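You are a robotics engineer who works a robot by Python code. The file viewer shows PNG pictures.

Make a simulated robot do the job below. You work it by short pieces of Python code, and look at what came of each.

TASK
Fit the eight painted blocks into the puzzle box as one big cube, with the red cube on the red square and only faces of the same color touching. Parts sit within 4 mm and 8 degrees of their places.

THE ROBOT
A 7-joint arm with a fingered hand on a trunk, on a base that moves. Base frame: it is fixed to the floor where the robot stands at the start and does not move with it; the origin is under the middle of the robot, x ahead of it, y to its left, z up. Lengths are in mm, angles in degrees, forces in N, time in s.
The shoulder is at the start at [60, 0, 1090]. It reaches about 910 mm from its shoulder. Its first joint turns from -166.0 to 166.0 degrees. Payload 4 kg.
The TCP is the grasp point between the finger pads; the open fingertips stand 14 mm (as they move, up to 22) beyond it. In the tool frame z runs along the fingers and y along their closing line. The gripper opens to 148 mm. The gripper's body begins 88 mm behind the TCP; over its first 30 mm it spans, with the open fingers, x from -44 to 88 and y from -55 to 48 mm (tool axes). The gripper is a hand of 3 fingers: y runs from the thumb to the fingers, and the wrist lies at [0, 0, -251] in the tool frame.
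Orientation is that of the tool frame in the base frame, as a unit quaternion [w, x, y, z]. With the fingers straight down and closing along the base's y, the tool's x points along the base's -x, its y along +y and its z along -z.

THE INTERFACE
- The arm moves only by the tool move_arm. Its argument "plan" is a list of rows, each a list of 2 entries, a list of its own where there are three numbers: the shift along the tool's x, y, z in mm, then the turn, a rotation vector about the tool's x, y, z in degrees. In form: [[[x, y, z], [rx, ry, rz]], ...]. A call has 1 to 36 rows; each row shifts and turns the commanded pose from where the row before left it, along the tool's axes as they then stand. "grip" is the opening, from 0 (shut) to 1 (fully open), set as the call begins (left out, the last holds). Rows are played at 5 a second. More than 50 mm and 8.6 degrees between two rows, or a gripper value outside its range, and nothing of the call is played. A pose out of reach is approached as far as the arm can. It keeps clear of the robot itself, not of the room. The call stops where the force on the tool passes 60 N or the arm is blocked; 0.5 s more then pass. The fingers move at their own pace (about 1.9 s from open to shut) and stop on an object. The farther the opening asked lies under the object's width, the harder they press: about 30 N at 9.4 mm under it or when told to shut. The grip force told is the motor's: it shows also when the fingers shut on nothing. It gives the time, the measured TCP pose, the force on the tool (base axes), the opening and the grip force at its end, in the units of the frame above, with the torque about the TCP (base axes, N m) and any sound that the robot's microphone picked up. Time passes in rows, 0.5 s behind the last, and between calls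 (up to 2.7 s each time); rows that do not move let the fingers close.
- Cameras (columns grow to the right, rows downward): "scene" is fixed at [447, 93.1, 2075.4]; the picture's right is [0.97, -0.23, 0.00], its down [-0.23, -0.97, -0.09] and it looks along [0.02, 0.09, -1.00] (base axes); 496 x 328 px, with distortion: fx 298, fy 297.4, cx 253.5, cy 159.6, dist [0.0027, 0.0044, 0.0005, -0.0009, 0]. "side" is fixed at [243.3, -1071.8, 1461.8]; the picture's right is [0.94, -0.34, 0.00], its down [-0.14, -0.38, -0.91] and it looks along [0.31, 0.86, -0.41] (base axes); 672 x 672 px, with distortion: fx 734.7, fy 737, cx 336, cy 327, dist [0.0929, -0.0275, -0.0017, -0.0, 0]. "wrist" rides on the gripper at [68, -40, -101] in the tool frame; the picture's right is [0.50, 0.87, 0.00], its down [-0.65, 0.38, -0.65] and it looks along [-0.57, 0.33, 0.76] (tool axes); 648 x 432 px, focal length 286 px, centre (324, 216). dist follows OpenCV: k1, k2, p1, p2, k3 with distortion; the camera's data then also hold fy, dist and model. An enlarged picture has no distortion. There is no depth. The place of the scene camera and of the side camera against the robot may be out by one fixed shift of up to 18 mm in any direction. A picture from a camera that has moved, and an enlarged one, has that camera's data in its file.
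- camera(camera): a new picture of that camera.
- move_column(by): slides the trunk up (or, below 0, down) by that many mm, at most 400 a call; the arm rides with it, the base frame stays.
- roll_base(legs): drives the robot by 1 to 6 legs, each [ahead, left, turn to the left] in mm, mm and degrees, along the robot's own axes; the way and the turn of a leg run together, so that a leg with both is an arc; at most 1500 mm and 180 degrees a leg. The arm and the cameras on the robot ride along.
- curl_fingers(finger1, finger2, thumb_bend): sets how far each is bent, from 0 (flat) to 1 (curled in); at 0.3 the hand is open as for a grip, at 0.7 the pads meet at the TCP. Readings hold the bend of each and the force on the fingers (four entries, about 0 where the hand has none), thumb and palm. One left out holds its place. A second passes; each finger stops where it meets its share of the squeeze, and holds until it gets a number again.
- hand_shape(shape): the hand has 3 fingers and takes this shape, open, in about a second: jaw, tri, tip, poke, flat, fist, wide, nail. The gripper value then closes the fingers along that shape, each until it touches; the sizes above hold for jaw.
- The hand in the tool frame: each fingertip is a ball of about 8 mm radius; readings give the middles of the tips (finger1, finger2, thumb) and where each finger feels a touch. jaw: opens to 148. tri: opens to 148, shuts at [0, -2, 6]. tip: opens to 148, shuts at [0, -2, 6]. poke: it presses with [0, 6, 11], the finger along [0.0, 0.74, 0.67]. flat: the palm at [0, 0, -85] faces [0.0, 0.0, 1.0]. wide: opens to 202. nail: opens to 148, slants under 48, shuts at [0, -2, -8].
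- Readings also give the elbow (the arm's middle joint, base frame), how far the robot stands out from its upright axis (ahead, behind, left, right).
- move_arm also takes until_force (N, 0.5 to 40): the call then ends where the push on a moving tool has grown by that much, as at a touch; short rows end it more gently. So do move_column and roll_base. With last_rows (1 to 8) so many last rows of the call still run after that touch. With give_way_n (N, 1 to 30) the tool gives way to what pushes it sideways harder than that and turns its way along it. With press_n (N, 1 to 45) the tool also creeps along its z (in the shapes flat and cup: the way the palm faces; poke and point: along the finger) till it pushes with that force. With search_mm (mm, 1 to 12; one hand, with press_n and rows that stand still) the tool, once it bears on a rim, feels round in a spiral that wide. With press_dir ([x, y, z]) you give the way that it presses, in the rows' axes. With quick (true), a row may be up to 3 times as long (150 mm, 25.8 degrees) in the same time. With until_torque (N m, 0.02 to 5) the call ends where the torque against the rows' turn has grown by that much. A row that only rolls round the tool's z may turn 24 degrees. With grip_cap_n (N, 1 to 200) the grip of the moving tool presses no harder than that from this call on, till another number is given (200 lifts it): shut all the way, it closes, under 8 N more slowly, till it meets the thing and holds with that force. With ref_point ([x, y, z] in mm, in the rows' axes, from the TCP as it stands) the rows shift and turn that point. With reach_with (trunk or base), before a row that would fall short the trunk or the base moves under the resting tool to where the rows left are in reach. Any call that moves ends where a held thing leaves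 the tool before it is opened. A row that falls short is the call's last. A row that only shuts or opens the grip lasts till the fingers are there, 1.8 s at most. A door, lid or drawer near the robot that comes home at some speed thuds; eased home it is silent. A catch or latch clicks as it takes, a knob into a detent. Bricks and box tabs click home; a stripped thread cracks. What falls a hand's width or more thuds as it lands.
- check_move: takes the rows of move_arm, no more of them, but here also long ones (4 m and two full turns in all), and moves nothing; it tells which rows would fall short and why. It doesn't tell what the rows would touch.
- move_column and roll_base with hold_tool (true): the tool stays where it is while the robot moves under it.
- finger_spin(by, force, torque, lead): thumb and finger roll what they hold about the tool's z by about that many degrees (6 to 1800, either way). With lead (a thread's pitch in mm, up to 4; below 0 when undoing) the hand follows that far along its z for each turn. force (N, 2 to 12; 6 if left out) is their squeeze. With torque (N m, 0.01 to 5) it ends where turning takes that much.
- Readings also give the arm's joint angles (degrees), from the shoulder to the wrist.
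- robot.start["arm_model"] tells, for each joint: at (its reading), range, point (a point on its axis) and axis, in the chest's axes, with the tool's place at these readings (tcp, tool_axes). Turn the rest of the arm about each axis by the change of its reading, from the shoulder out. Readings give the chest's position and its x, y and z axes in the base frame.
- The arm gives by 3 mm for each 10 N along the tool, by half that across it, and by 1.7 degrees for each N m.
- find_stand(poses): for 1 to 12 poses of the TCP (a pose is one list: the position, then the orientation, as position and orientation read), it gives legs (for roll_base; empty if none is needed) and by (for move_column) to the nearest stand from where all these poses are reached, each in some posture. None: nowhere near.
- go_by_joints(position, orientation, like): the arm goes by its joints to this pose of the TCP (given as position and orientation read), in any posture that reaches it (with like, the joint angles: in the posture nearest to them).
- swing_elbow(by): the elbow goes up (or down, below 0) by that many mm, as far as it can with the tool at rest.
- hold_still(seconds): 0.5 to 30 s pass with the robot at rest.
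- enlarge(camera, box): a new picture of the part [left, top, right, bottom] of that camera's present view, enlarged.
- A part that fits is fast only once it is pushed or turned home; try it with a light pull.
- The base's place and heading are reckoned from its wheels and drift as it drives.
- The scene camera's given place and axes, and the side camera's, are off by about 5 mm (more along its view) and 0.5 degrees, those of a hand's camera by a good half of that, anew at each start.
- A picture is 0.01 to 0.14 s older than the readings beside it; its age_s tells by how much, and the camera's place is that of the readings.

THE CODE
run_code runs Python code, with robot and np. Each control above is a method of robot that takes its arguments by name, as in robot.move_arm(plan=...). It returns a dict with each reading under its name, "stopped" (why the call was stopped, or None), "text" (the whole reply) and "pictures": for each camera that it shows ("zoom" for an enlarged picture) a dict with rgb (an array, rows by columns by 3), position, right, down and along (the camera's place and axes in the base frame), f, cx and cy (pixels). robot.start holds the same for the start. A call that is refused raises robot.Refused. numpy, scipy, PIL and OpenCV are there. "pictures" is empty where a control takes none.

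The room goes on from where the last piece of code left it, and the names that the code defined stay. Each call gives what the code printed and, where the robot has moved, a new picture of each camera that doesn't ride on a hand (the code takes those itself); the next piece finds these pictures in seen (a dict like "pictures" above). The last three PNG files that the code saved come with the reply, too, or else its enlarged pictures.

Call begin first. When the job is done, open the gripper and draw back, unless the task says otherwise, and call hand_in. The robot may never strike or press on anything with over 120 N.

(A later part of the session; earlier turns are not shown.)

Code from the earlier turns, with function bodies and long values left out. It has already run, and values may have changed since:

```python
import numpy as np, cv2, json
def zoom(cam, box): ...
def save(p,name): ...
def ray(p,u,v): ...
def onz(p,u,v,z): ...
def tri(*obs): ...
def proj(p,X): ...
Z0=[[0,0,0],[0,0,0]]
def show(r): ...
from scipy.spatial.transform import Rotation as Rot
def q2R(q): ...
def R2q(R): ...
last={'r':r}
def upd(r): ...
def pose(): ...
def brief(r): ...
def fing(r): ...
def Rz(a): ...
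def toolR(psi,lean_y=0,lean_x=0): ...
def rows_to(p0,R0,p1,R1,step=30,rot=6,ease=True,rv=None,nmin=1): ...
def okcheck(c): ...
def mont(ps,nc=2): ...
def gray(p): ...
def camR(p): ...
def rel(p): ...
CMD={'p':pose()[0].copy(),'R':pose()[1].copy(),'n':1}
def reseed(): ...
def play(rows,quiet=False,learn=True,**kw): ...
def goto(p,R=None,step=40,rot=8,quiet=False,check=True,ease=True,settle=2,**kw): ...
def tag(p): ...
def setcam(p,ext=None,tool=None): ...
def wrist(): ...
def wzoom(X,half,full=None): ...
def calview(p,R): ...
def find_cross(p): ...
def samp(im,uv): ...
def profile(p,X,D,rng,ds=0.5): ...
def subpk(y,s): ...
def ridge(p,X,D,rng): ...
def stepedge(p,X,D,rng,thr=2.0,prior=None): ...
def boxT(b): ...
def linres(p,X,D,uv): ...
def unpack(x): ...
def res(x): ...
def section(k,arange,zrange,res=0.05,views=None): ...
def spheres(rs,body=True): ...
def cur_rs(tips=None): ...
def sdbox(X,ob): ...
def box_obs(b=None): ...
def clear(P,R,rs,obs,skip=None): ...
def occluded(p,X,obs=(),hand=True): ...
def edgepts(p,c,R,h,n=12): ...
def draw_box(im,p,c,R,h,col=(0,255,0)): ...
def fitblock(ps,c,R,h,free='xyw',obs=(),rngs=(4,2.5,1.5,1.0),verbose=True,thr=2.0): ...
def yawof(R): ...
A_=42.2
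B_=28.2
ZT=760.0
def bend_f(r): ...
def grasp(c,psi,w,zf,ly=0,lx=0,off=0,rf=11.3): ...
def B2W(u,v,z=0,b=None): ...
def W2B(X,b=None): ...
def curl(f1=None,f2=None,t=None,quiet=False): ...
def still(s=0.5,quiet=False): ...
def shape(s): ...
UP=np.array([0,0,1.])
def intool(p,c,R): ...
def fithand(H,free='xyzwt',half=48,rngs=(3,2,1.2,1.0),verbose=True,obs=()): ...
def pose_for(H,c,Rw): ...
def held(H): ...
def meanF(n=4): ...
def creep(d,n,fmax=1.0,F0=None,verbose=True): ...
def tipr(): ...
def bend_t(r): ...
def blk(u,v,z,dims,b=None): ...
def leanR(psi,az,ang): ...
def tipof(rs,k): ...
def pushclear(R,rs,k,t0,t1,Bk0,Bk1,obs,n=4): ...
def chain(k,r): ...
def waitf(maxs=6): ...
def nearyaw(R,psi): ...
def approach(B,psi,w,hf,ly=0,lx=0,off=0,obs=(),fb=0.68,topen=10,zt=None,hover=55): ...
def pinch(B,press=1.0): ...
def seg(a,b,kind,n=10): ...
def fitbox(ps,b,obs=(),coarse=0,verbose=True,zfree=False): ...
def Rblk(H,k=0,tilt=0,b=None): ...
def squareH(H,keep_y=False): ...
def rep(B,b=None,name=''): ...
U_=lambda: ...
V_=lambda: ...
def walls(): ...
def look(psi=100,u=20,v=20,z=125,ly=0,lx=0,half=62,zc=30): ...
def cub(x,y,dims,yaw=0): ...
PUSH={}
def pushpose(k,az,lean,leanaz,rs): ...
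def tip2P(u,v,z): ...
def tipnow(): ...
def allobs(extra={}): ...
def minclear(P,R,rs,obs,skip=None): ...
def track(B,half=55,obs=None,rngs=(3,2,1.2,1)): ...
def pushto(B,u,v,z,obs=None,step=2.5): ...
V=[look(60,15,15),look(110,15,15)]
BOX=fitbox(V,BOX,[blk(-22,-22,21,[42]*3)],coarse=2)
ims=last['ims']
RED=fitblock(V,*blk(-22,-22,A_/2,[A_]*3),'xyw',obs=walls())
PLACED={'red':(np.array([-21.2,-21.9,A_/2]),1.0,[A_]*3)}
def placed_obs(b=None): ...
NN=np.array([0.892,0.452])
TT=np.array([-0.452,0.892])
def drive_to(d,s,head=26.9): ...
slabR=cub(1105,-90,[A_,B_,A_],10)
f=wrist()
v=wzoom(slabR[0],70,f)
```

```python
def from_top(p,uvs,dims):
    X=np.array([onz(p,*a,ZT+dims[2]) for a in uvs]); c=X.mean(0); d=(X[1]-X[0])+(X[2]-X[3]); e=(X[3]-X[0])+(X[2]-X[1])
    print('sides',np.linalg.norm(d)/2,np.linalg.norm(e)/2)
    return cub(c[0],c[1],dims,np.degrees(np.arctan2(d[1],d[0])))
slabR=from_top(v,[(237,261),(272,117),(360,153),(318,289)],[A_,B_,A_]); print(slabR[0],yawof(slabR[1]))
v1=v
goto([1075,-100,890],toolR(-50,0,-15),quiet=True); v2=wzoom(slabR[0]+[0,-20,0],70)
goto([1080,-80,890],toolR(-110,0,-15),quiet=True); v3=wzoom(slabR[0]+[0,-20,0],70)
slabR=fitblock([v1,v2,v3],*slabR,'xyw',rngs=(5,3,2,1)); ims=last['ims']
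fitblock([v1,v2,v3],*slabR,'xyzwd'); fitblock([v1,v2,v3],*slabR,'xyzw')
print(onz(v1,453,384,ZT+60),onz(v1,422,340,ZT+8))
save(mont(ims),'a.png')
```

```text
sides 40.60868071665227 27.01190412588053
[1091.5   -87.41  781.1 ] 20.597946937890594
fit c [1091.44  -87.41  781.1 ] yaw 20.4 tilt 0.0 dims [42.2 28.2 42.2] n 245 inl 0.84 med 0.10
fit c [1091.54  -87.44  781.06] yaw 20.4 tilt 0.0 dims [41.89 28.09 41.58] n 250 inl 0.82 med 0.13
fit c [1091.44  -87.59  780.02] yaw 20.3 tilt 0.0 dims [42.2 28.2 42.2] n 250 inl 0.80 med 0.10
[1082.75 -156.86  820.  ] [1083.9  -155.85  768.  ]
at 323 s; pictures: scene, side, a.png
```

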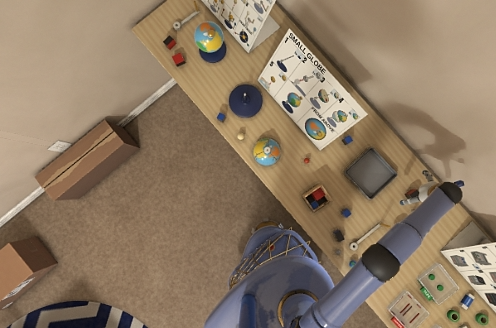

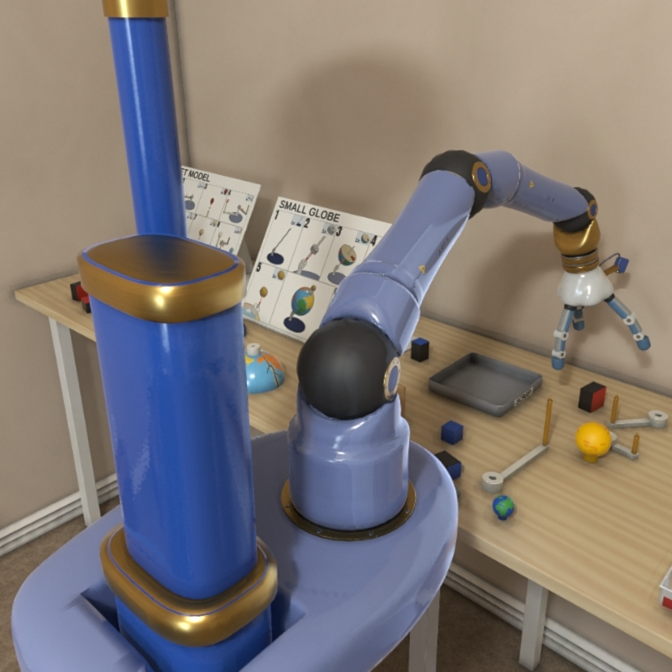

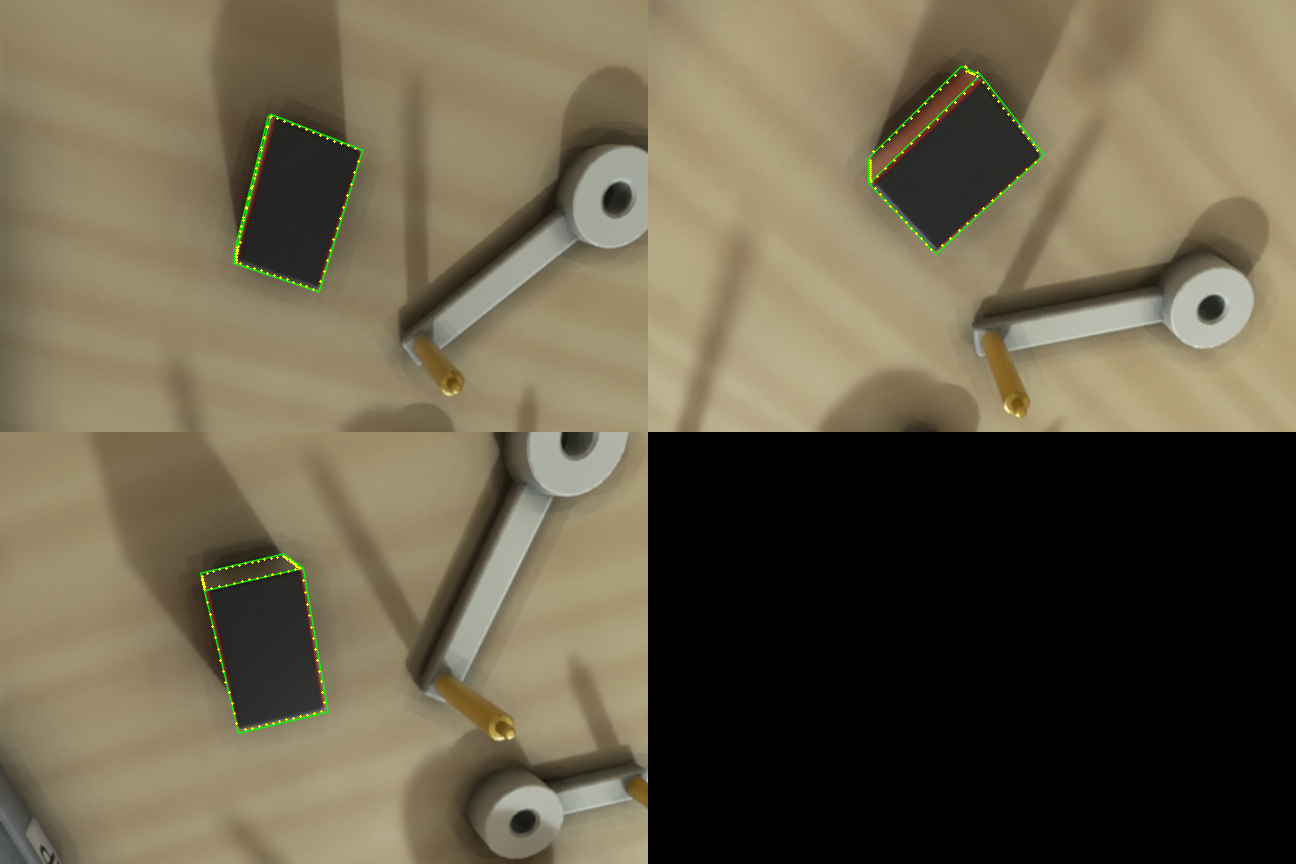

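```python
A_=42.0;B_=28.0
slabR=(np.array([1091.45,-87.4,ZT+21]),slabR[1],np.array([21,14,21.]))
NEAR={'pin':cub(1083.3,-156.4,[9,9,62]),'arm':cub(1118,-168,[90,14,10],-18),'hub':cub(1160,-182,[34,34,20]),'tray':cub(950,45,[175,175,22],32)}
P,R,rt=grasp(slabR[0],-69.6,B_,ZT+28,6,-13,-6); yh=toolR(-69.6)[:,1]
for z in (0,25,55): print(minclear(P+yh*4+UP*z,R,[11.3,11.3,rt+10],NEAR))
print(robot.check_move(plan=rows_to(CMD['p'],CMD['R'],P,R,60,15,False))['text'])
P2,R2,rt=grasp(B2W(7,14.3),BOX[3]+90,B_,BOX[2]+28,6,-13,-6)
for z in (0,15,30): print(minclear(P2+UP*z,R2,[12.5,12.5,rt-4],{**box_obs(),**placed_obs()}),minclear(P2+UP*z,R2,[18,18,rt+1],{**box_obs(),**placed_obs()}))
goto(P+UP*100,R,quiet=True)
slabR=approach(slabR,-69.6,B_,28,ly=6,lx=-13,off=-6)
save(mont(last['ims']+[wrist(),zoom('side',[550,330,672,452])]),'a.png')
```

```text
[(7.4, 'pin', 11), (15.8, 'table', -1), (22.0, 'arm', 12), (52.1, 'hub', 1)]
[(10.0, 'pin', 11), (40.8, 'table', -1), (41.6, 'arm', 13), (65.3, 'hub', 3)]
[(27.1, 'pin', 11), (67.6, 'arm', 13), (70.8, 'table', -1), (83.4, 'hub', 3)]
every row is in reach
fingertips at the last pose, as now bent (base frame): [[1172.0, -121.0, 801.0], [1041.0, -166.0, 769.0], [1064.0, -29.0, 798.0]]
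[(3.4, 'red', 23), (8.6, 'rimV', 13), (9.5, 'rimU', 13), (14.7, 'wallL', 21)] [(3.3, 'red', 23), (7.6, 'rimU', 13), (7.6, 'rimV', 13), (12.2, 'wallL', 21)]
[(4.3, 'red', 23), (17.0, 'wallL', 21), (23.5, 'rimV', 13), (24.1, 'rimU', 13)] [(4.4, 'red', 23), (13.9, 'wallL', 21), (22.4, 'rimU', 13), (22.4, 'rimV', 13)]
[(14.1, 'red', 23), (19.8, 'wallL', 21), (31.1, 'wallR', 1), (38.5, 'rimV', 13)] [(14.5, 'red', 23), (16.8, 'wallL', 21), (28.7, 'wallR', 1), (37.3, 'rimU', 13)]
fit c [1091.87  -87.45  781.  ] yaw 19.6 tilt 0.0 dims [42. 28. 42.] n 82 inl 0.85 med 0.13
t 333.7 pos [1091.5, -109.8, 795.9] psi -70.2 tilt 14.2 F [0.24, -0.25, -0.35] stop None j [-0.5, 63.4, -7.9, 64.8, 18.7, 39.8, 81.9]
   dev [-0.5  -0.11  1.5 ] [-0.08  0.03  0.22]
   fingers gap 41.5 gf 0.0 bend [0.68, 0.68, 0.48] ff [0.0, 0.0, 0.1, 0.0, 0.1, 0.0] tips [[9.9, 6.2, 5.2], [-11.3, 6.8, 5.7], [0.1, -48.8, 6.1]] {}
fit c [1092.15  -87.65  781.  ] yaw 19.5 tilt 0.0 dims [42. 28. 42.] n 84 inl 0.83 med 0.14
at 334 s; pictures: scene, side, a.png
```

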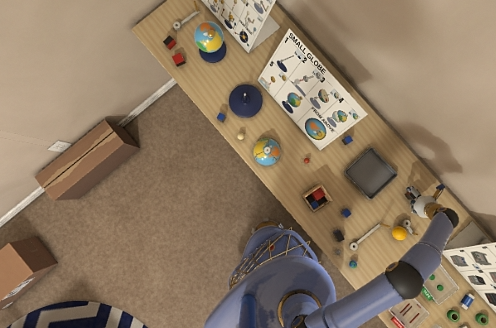

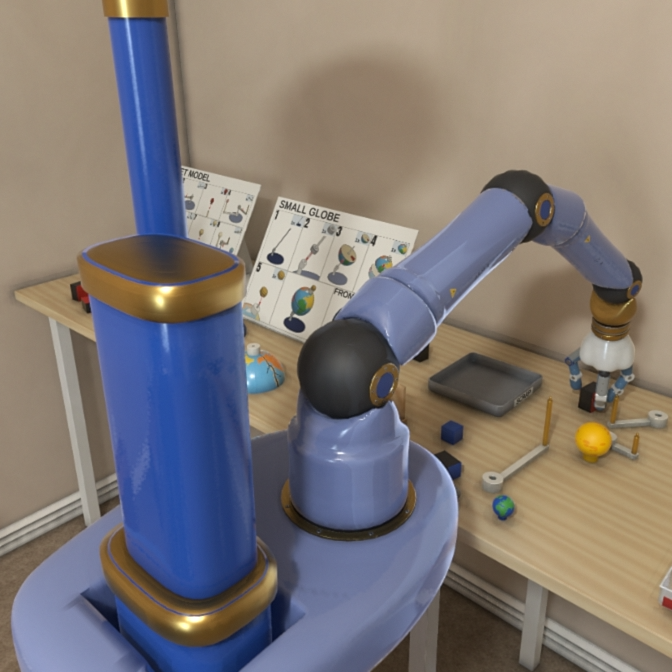

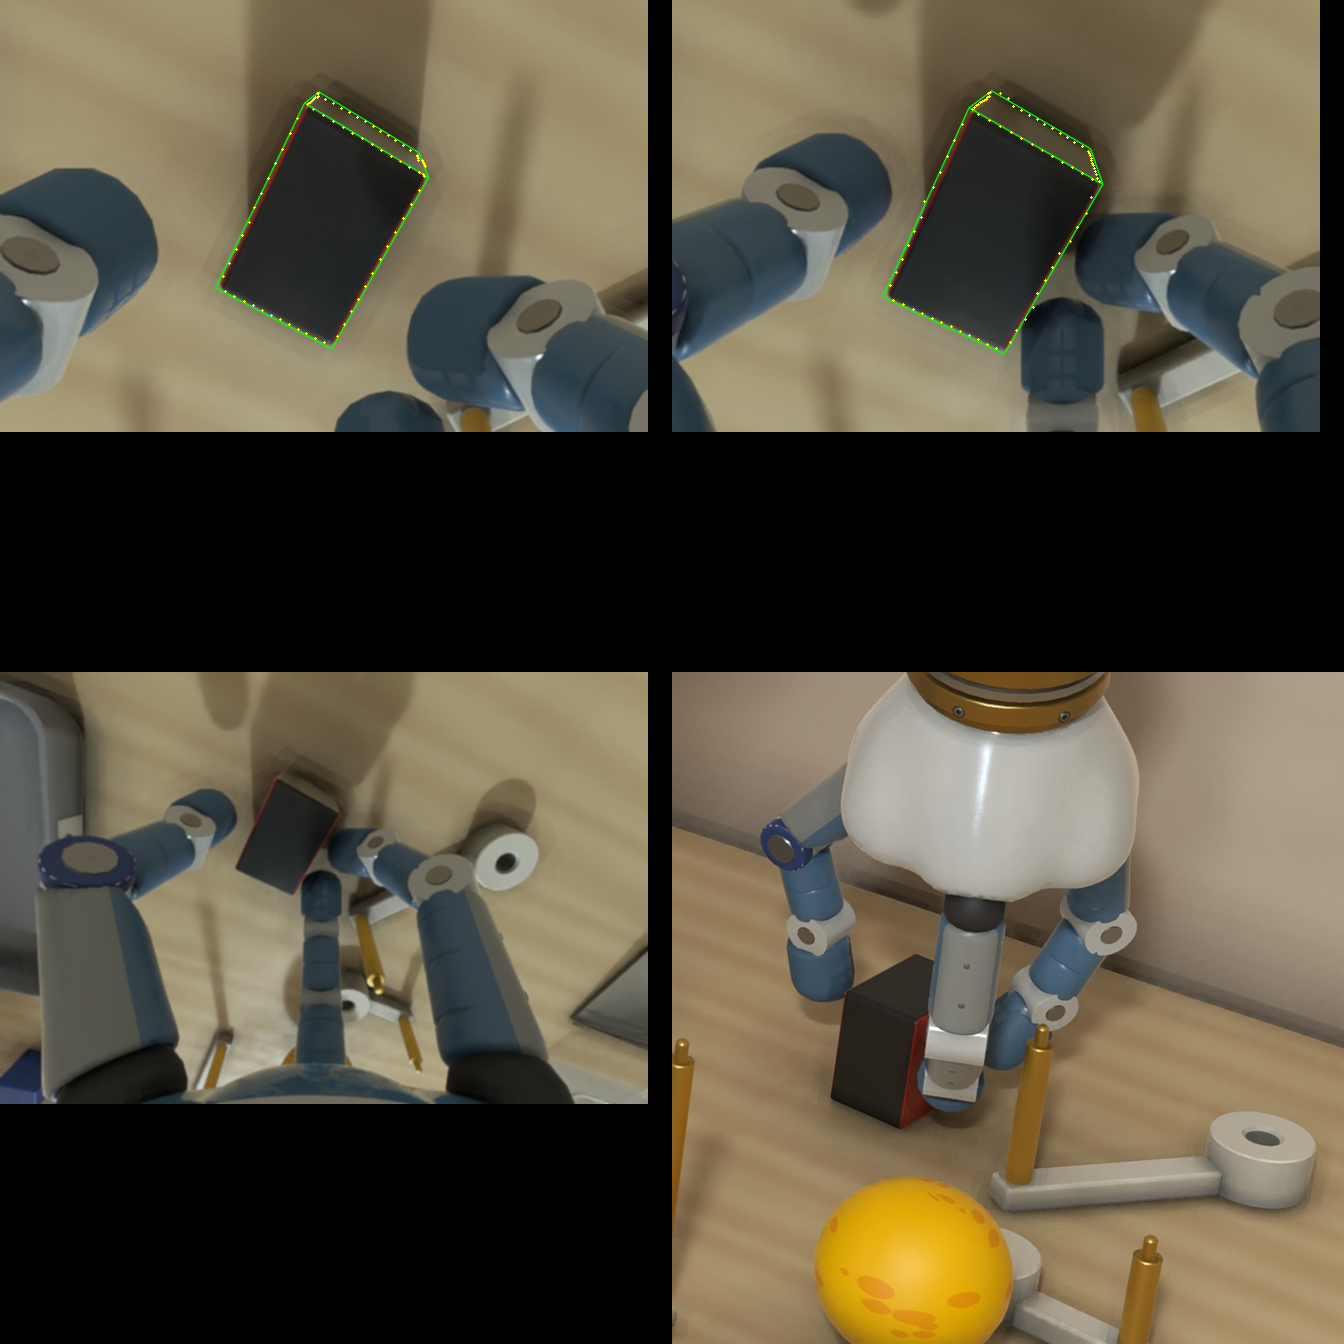

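```python
H=pinch(slabR,0.5); ims=last['ims']; H0=H
goto(CMD['p']+UP*15,step=5,quiet=True); goto(CMD['p']+UP*70-np.r_[NN,0]*15,step=20); fing(last['r'])
H=fithand(H,rngs=(4,3,2,1.2,1)); ims+=last['ims']
goto(CMD['p']+UP*80-np.r_[NN,0]*80,step=30); fing(last['r'])
H=fithand(H); ims+=last['ims']
print(np.degrees(Rot.from_matrix(H[1]@(toolR(-69.6).T@slabR[1]).T).as_rotvec()))
save(mont(ims+[zoom('side',[550,330,672,452])]),'a.png')
```

```text
t 338.7 pos [1091.6, -105.9, 794.9] psi -70.6 tilt 14.4 F [-0.32, -0.04, 0.98] stop None j [-1.1, 63.7, -8.2, 64.3, 18.8, 40.0, 82.9]
   fingers gap 26.2 gf 6.1 bend [0.68, 0.68, 0.58] ff [3.0, 3.1, 0.0, 0.1, 5.9, 0.1] tips [[10.0, 5.9, 6.4], [-9.7, 5.6, 6.5], [0.2, -34.1, 7.5]] {'touch': [[9.8, 0.4, 7.8], [-9.5, -0.2, 7.1], [-0.4, -28.3, 7.5]]}
fit c [1092.63  -89.2   781.6 ] yaw 19.7 tilt 0.7 dims [42. 28. 42.] n 77 inl 0.87 med 0.03
   in tool [  3.14 -13.62  15.94] d [-0.57  0.95 -0.36] drot [-0.39 -0.71 -0.26]
t 341.8 pos [1077.6, -114.1, 880.1] psi -70.6 tilt 14.4 F [-0.36, 0.15, -0.5] stop None j [-2.3, 52.4, -9.8, 70.6, 17.9, 45.1, 83.6]
   dev [ 0.21 -1.69  0.61] [-0.   -0.14 -0.12]
   fingers gap 26.2 gf 5.2 bend [0.68, 0.68, 0.58] ff [3.0, 2.9, 0.0, 0.0, 5.7, 0.1] tips [[10.0, 5.9, 6.4], [-9.7, 5.6, 6.5], [0.2, -34.1, 7.5]] {'touch': [[9.4, -0.4, 7.2], [-9.9, 0.6, 6.9], [-0.6, -27.7, 7.8]]}
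fit c [1078.99  -96.58  866.52] yaw 19.4 tilt 1.1 dims [42. 28. 42.] n 77 inl 0.95 med 0.05
   in tool [  3.29 -13.48  16.05] d [0.15 0.14 0.11] drot [-0.57  0.35  0.09]
t 343.6 pos [1007.4, -149.2, 960.3] psi -70.6 tilt 14.4 F [-0.04, -0.48, -0.34] stop None j [-4.2, 32.9, -11.3, 91.5, 16.5, 43.8, 82.4]
   dev [ 1.35 -0.49  0.76] [-0.   -0.13 -0.11]
   fingers gap 26.2 gf 5.8 bend [0.68, 0.68, 0.58] ff [3.1, 2.9, 0.0, 0.0, 5.9, 0.0] tips [[10.0, 5.9, 6.4], [-9.7, 5.6, 6.5], [0.2, -34.1, 7.5]] {'touch': [[10.1, 0.4, 7.7], [-9.5, 1.6, 6.3], [-0.2, -27.6, 7.6]]}
fit c [1008.19 -132.9   947.02] yaw 19.7 tilt 1.3 dims [42. 28. 42.] n 79 inl 0.94 med 0.06
   in tool [  3.4  -13.34  15.95] d [ 0.11  0.13 -0.1 ] drot [-0.19 -0.01 -0.35]
[ -7.07 -13.39  -2.01]
at 344 s; pictures: scene, side, a.png
```

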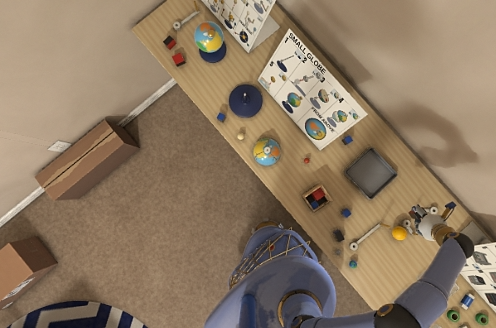

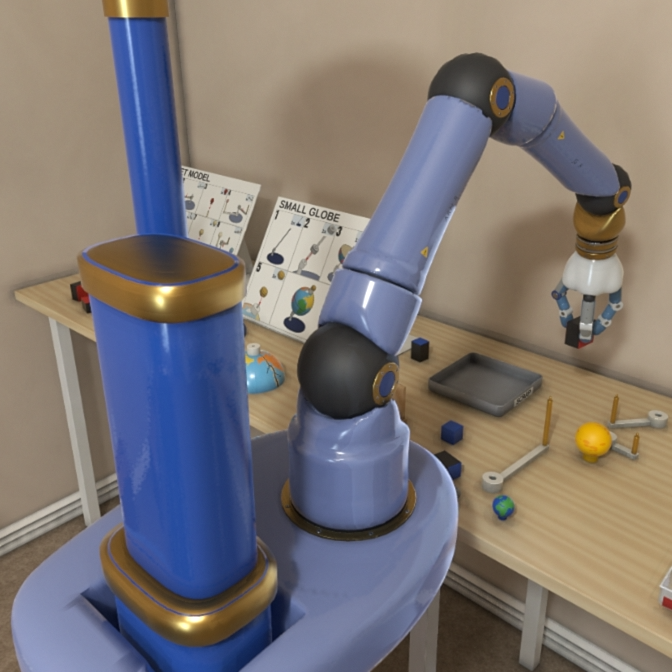

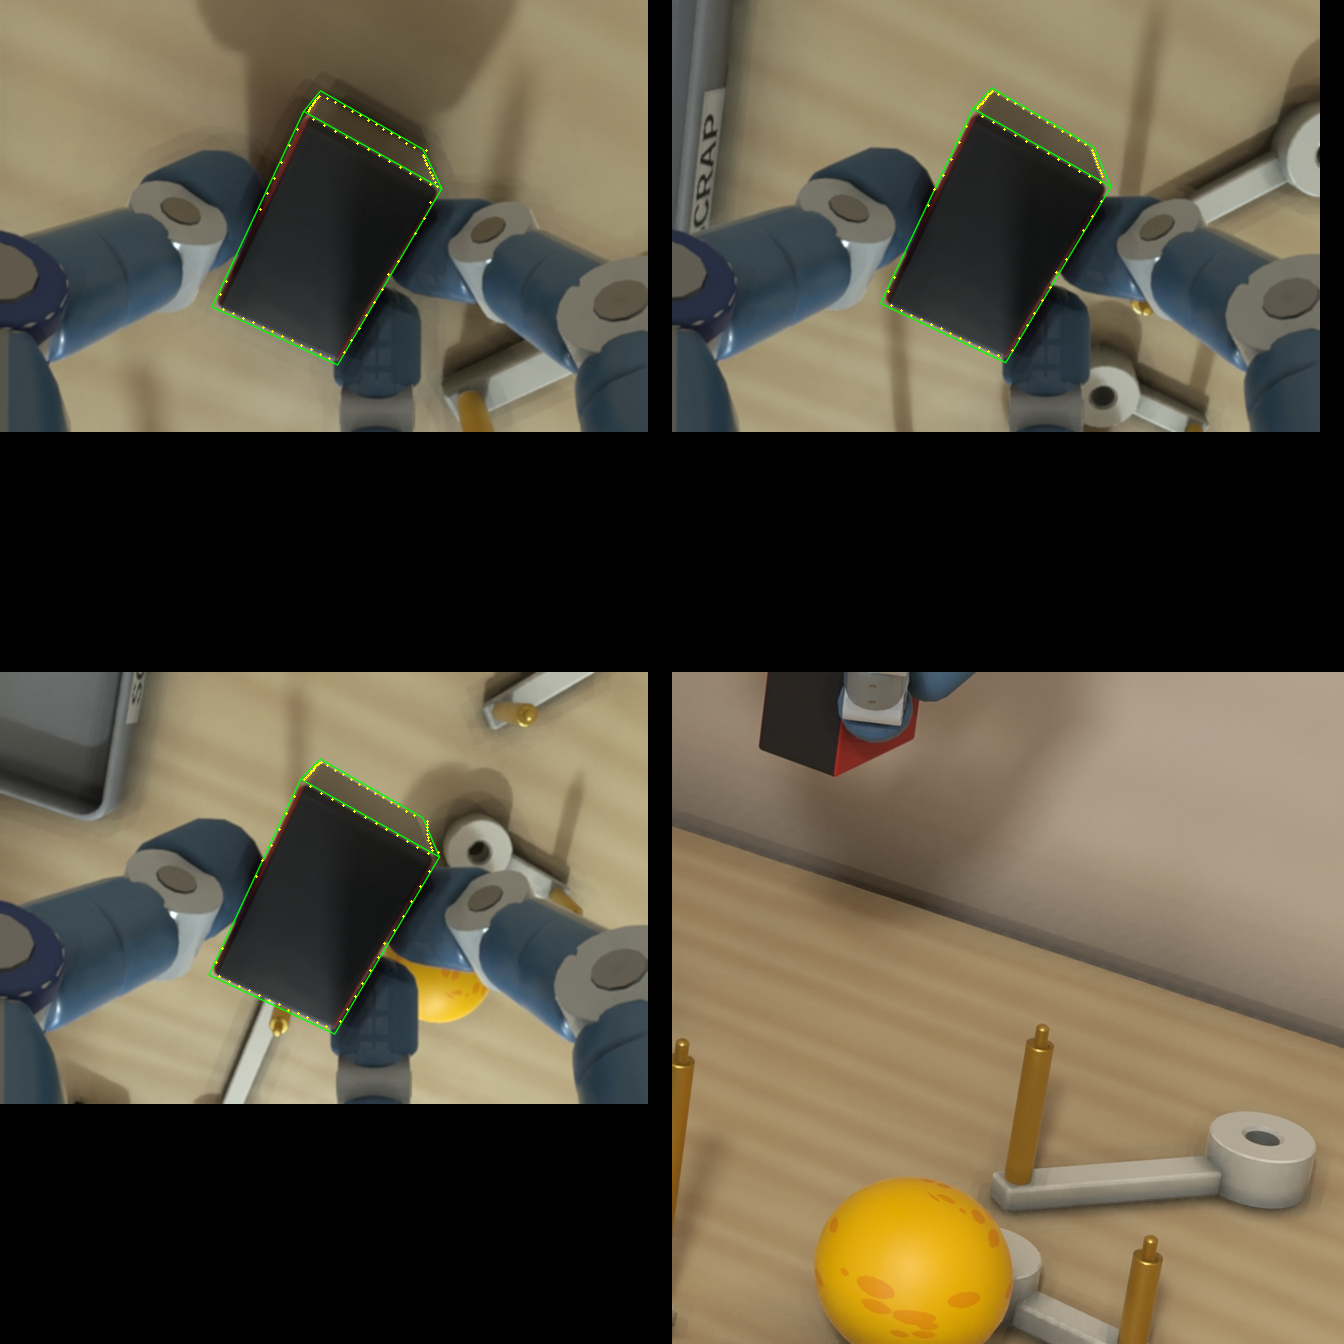

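```python
def DS(d,s,z): return np.r_[NN*d+TT*s,z]
goto(DS(720,-600,980),step=30,quiet=True)
drive_to(110,-300); fing(last['r'])
H=fithand(H)
Rw=Rblk(H,90,0); P,R=pose_for(H,B2W(7,14.3,21),Rw)
goto(P+UP*115+U_()*20,R,quiet=True)
v1=wzoom(B2W(-7,-7,30),75)
goto(P+UP*110+U_()*40+V_()*10,Rz(35)@R,quiet=True)
v2=wzoom(B2W(-7,-7,30),75)
for v in (v1,v2): b1=fitbox([v],BOX,[(v['tool'][0]+v['tool'][1]@H[0],v['tool'][1]@H[1],H[2])]+list(placed_obs().values()),coarse=14); ims=(ims if v is v2 else [])+last['ims']
save(mont(ims+[zoom('side',[320,340,432,452])]),'a.png')
```

```text
drove None [238.5, -224.2, 26.1] d,s 111.4036 -307.7884
   fingers gap 26.2 gf 5.7 bend [0.68, 0.68, 0.58] ff [3.0, 2.8, 0.0, 0.0, 5.8, 0.0] tips [[10.0, 5.9, 6.4], [-9.7, 5.6, 6.5], [0.2, -34.1, 7.5]] {'touch': [[10.0, 0.2, 6.3], [-10.1, -0.7, 6.1], [0.2, -27.8, 6.7]]}
fit c [708.4  -10.26 967.15] yaw 19.1 tilt 0.6 dims [42. 28. 42.] n 78 inl 0.85 med 0.06
   in tool [  3.33 -13.67  16.24] d [-0.06 -0.33  0.29] drot [0.65 0.15 0.49]
box [690.25 -21.81 768.25 199.98] n 112 inl 0.88 med 0.13
box [689.57 -21.55 768.25 200.01] n 115 inl 0.92 med 0.13
at 355 s; pictures: scene, side, a.png
```

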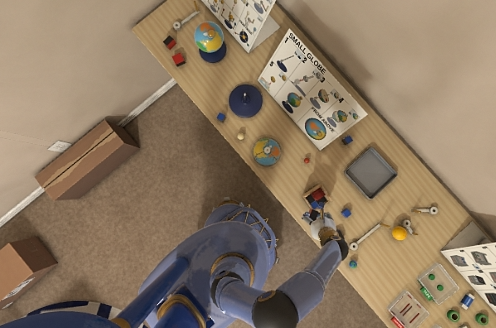

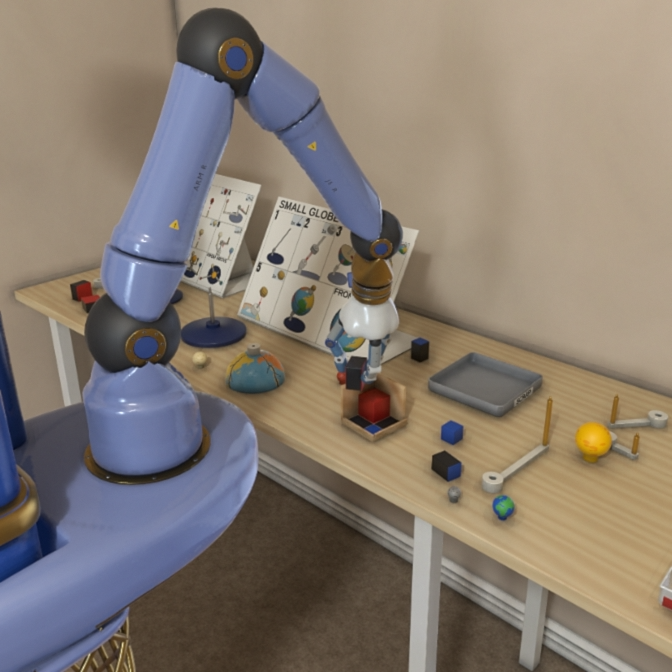

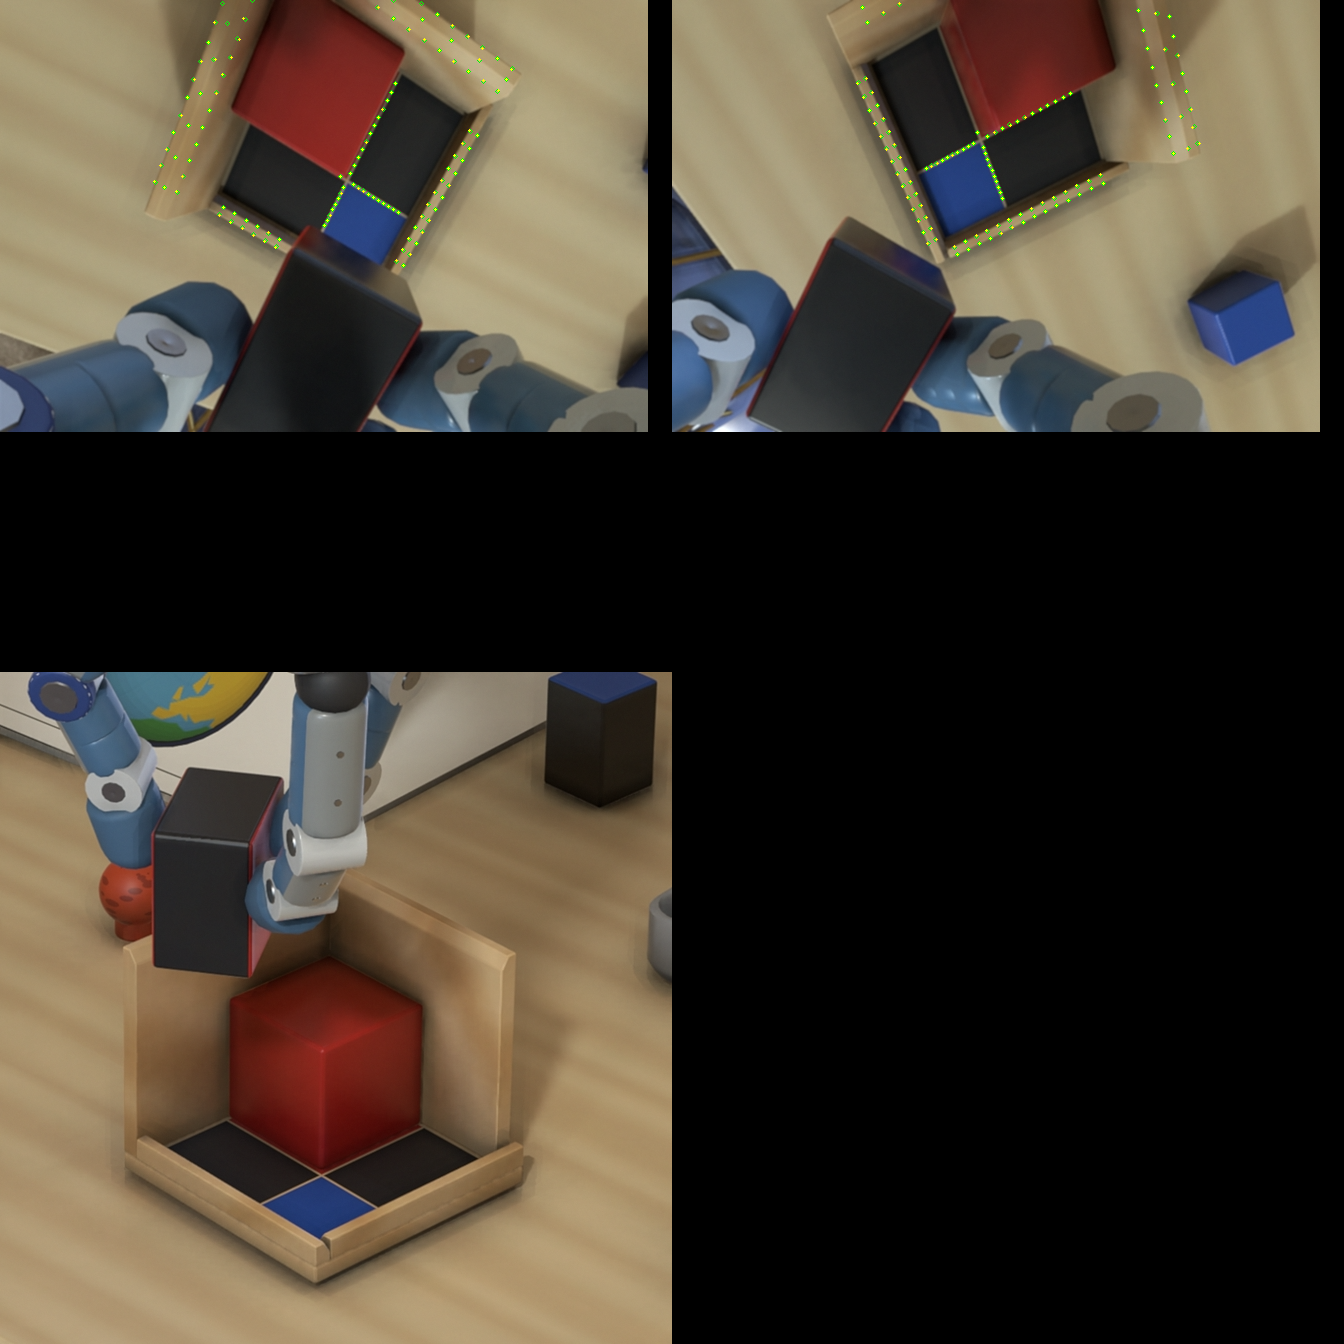

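```python
def heldv(v,H): return (v['tool'][0]+v['tool'][1]@H[0],v['tool'][1]@H[1],H[2])
BOX=fitbox([v1,v2],b1,list(placed_obs().values())+[heldv(v1,H),heldv(v2,H)])
SB={'b':np.array([694.5,-22,762,200.3])}
def sideview(coarse=0,obs_fn=None,box=[320,340,432,452],refit=True):
    """side zoom, its camera moved into the robot's frame by way of the box"""
    p=zoom('side',box)
    if refit:
        SB['b']=fitbox([p],SB['b'],list(placed_obs(SB['b']).values())+(obs_fn(SB['b']) if obs_fn else []),coarse=coarse); last['sim']=last['ims'][0]
    Rr=Rz(BOX[3]-SB['b'][3]); q=dict(p); q['position']=BOX[:3]+Rr@(p['position']-SB['b'][:3])
    for k in('right','down','along'): q[k]=Rr@p[k]
    q['tool']=(CMD['p'].copy(),CMD['R'].copy()); q['tips']=np.array(last['r']['fingertips'])
    return q
s=sideview(coarse=8); ims=[last['sim']]
rep(fitblock([s],*placed_obs()['red'],'xyw',obs=walls()),name='red(side)')
Rw=Rblk(H,90,0); tgt=B2W(6.5,14.3,21); P,R=pose_for(H,tgt,Rw)
goto(P+UP*60+V_()*4+U_()*3,R,quiet=True)
goto(P+UP*13+V_()*2.5+U_()*1,R,step=8); fing(last['r'])
def relcheck(H,half=62,ctr=(-3,3,25),free='xyz'):
    v=wzoom(B2W(*ctr),half); Hh=heldv(v,H)
    b1=fitbox([v],BOX,list(placed_obs().values())+[Hh],coarse=0); i1=last['ims'][0]
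    Bh=fitblock([v],*Hh,free,obs=walls()+list(placed_obs().values()),verbose=False); draw_box(i1,v,*Bh)
    rep(held(H),name='cmd '); rep(heldv(v,H),b1,name='wrist H'); rep(Bh,b1,name='wrist fit')
    s=sideview(refit=False); Bs=fitblock([s],*held(H),'xyw',obs=walls()+list(placed_obs().values()),verbose=False); rep(Bs,name='side')
    return [i1,last['ims'][0]]
ims+=relcheck(H)
save(mont(ims),'a.png')
```

```text
box [689.98 -21.73 768.25 200.26] n 176 inl 0.81 med 0.25
box [692.7  -22.65 762.   200.75] n 137 inl 0.79 med 0.15
fit c [702.95   6.75 789.35] yaw -158.6 tilt 0.0 dims [42.2 42.2 42.2] n 99 inl 0.57 med 0.34
red(side) in box: c [-22.03 -22.23  21.1 ] turn [0.  0.  1.1] u [-43.53  -0.53] v [-43.73  -0.72] z [ 0.  42.2]
t 359.5 pos [687.1, -56.1, 816.0] psi -69.7 tilt 14.5 F [0.1, -0.04, -0.77] stop None j [12.5, 33.7, 2.0, 125.9, 39.0, 10.1, 47.7]
   dev [-0.44  0.74  0.34] [-0.22  0.11  0.01]
   fingers gap 26.0 gf 5.5 bend [0.68, 0.68, 0.58] ff [2.9, 3.0, 0.1, 0.1, 5.8, 0.0] tips [[10.0, 5.9, 6.4], [-9.7, 5.6, 6.5], [0.2, -34.1, 7.5]] {'touch': [[10.2, -0.5, 6.6], [-10.4, -0.9, 7.2], [-0.4, -27.9, 7.2]]}
box [690.27 -21.54 768.25 200.24] n 58 inl 0.84 med 0.15
cmd  in box: c [ 7.52 16.71 34.03] turn [ 0.02 -0.02  0.  ] u [-13.49  28.53] v [ 2.7  30.72] z [13.02 55.04]
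wrist H in box: c [ 7.98 16.65 34.16] turn [ 0.07 -0.13  0.07] u [-13.08  29.05] v [ 2.6 30.7] z [13.1  55.23]
wrist fit in box: c [ 7.94 16.44 34.23] turn [ 0.07 -0.13  0.07] u [-13.12  29.01] v [ 2.39 30.48] z [13.16 55.29]
side in box: c [ 9.55 17.43 34.03] turn [ 0.02 -0.02 -0.52] u [-11.59  30.68] v [ 3.23 31.63] z [13.02 55.04]
at 360 s; pictures: scene, side, a.png
```

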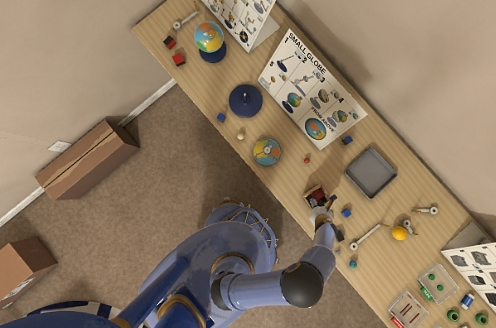

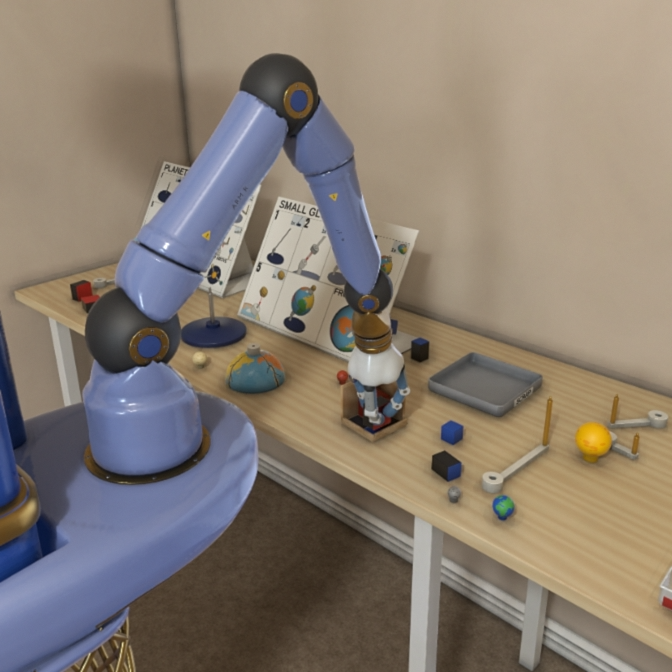

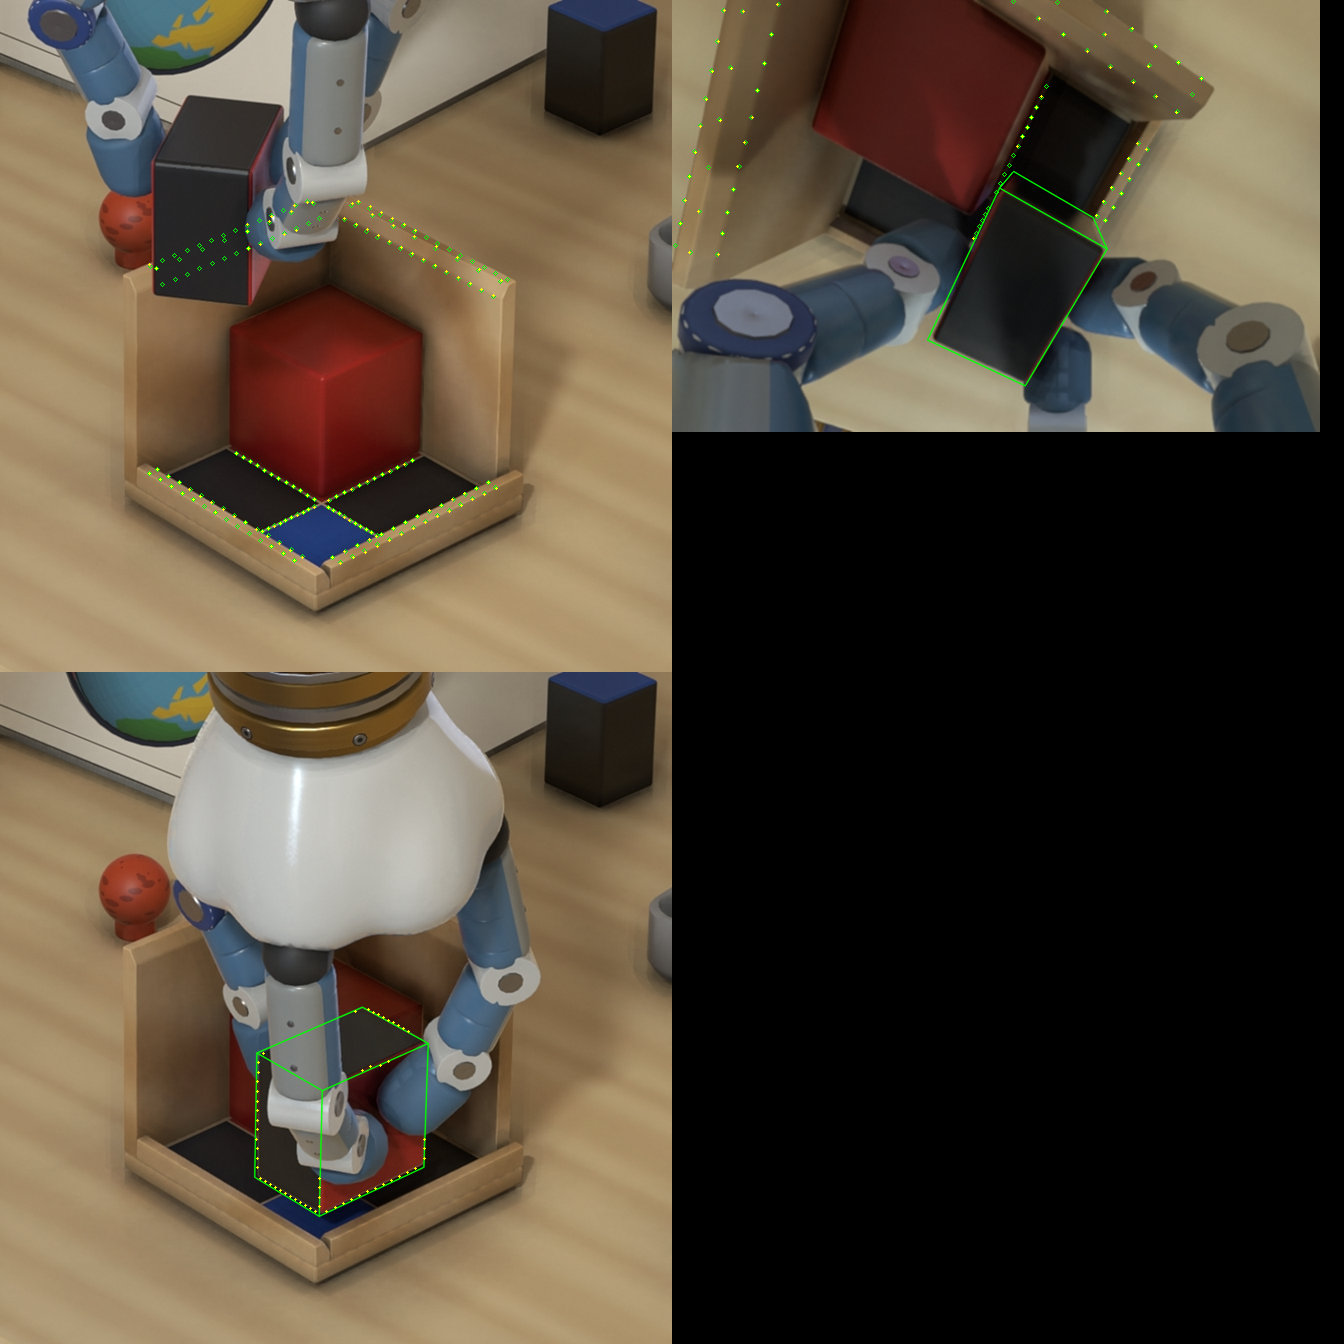

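```python
def creepB(dz,n,fmax=1.0,F0=None):
    for i in range(n):
        r=play([[[float(a) for a in CMD['R'].T@(UP*-dz)],[0,0,0]]]+[Z0]*6,quiet=True,learn=False)
        F=(np.array(r['mean force'])-F0)@Rz(BOX[3]); c=W2B(held(H)[0]); e=np.abs(Rz(BOX[3]).T@held(H)[1])@H[2]
        print('   bottom %.1f'%(c[2]-e[2]),'dF(u,v,z)',F,r['finger forces'][:2],r['finger forces'][4])
        if F[2]>fmax or r['stopped'] or np.linalg.norm(F)>3: return True
    return False
goto(CMD['p']-U_()*1.5-V_()*2.2,step=2,quiet=True,learn=False)
F0=meanF(10)
hit=creepB(2,5,1.0,F0)
if not hit: hit=creepB(1,6,1.0,F0)
rep(held(H)); s_a=zoom('side',[320,340,432,452])
save(mont([s_a,wzoom(B2W(0,5,25),55)]),'a.png')
```

```text
bottom 11.0 dF(u,v,z) [-0.21  0.09 -0.02] [2.9, 2.8] 5.8
   bottom 9.0 dF(u,v,z) [-0.09 -0.06 -0.03] [2.8, 3.0] 5.8
   bottom 7.0 dF(u,v,z) [-0.12  0.2  -0.2 ] [2.9, 2.9] 5.8
   bottom 5.0 dF(u,v,z) [-0.43  0.02 -0.06] [2.9, 2.8] 5.9
   bottom 3.0 dF(u,v,z) [-0.09  0.26 -0.33] [2.9, 2.9] 5.8
   bottom 2.0 dF(u,v,z) [-0.02 -0.08  0.06] [2.9, 3.0] 5.8
   bottom 1.0 dF(u,v,z) [-0.24  0.24 -0.16] [2.9, 3.0] 5.9
   bottom 0.0 dF(u,v,z) [0.32 0.26 0.37] [3.0, 2.9] 5.8
   bottom -1.0 dF(u,v,z) [-0.05  0.53  2.64] [3.2, 3.0] 6.0
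 in box: c [ 6.02 14.51 20.03] turn [ 0.02 -0.02  0.  ] u [-14.99  27.03] v [ 0.5  28.52] z [-0.98 41.04]
at 376 s; pictures: scene, side, a.png
```

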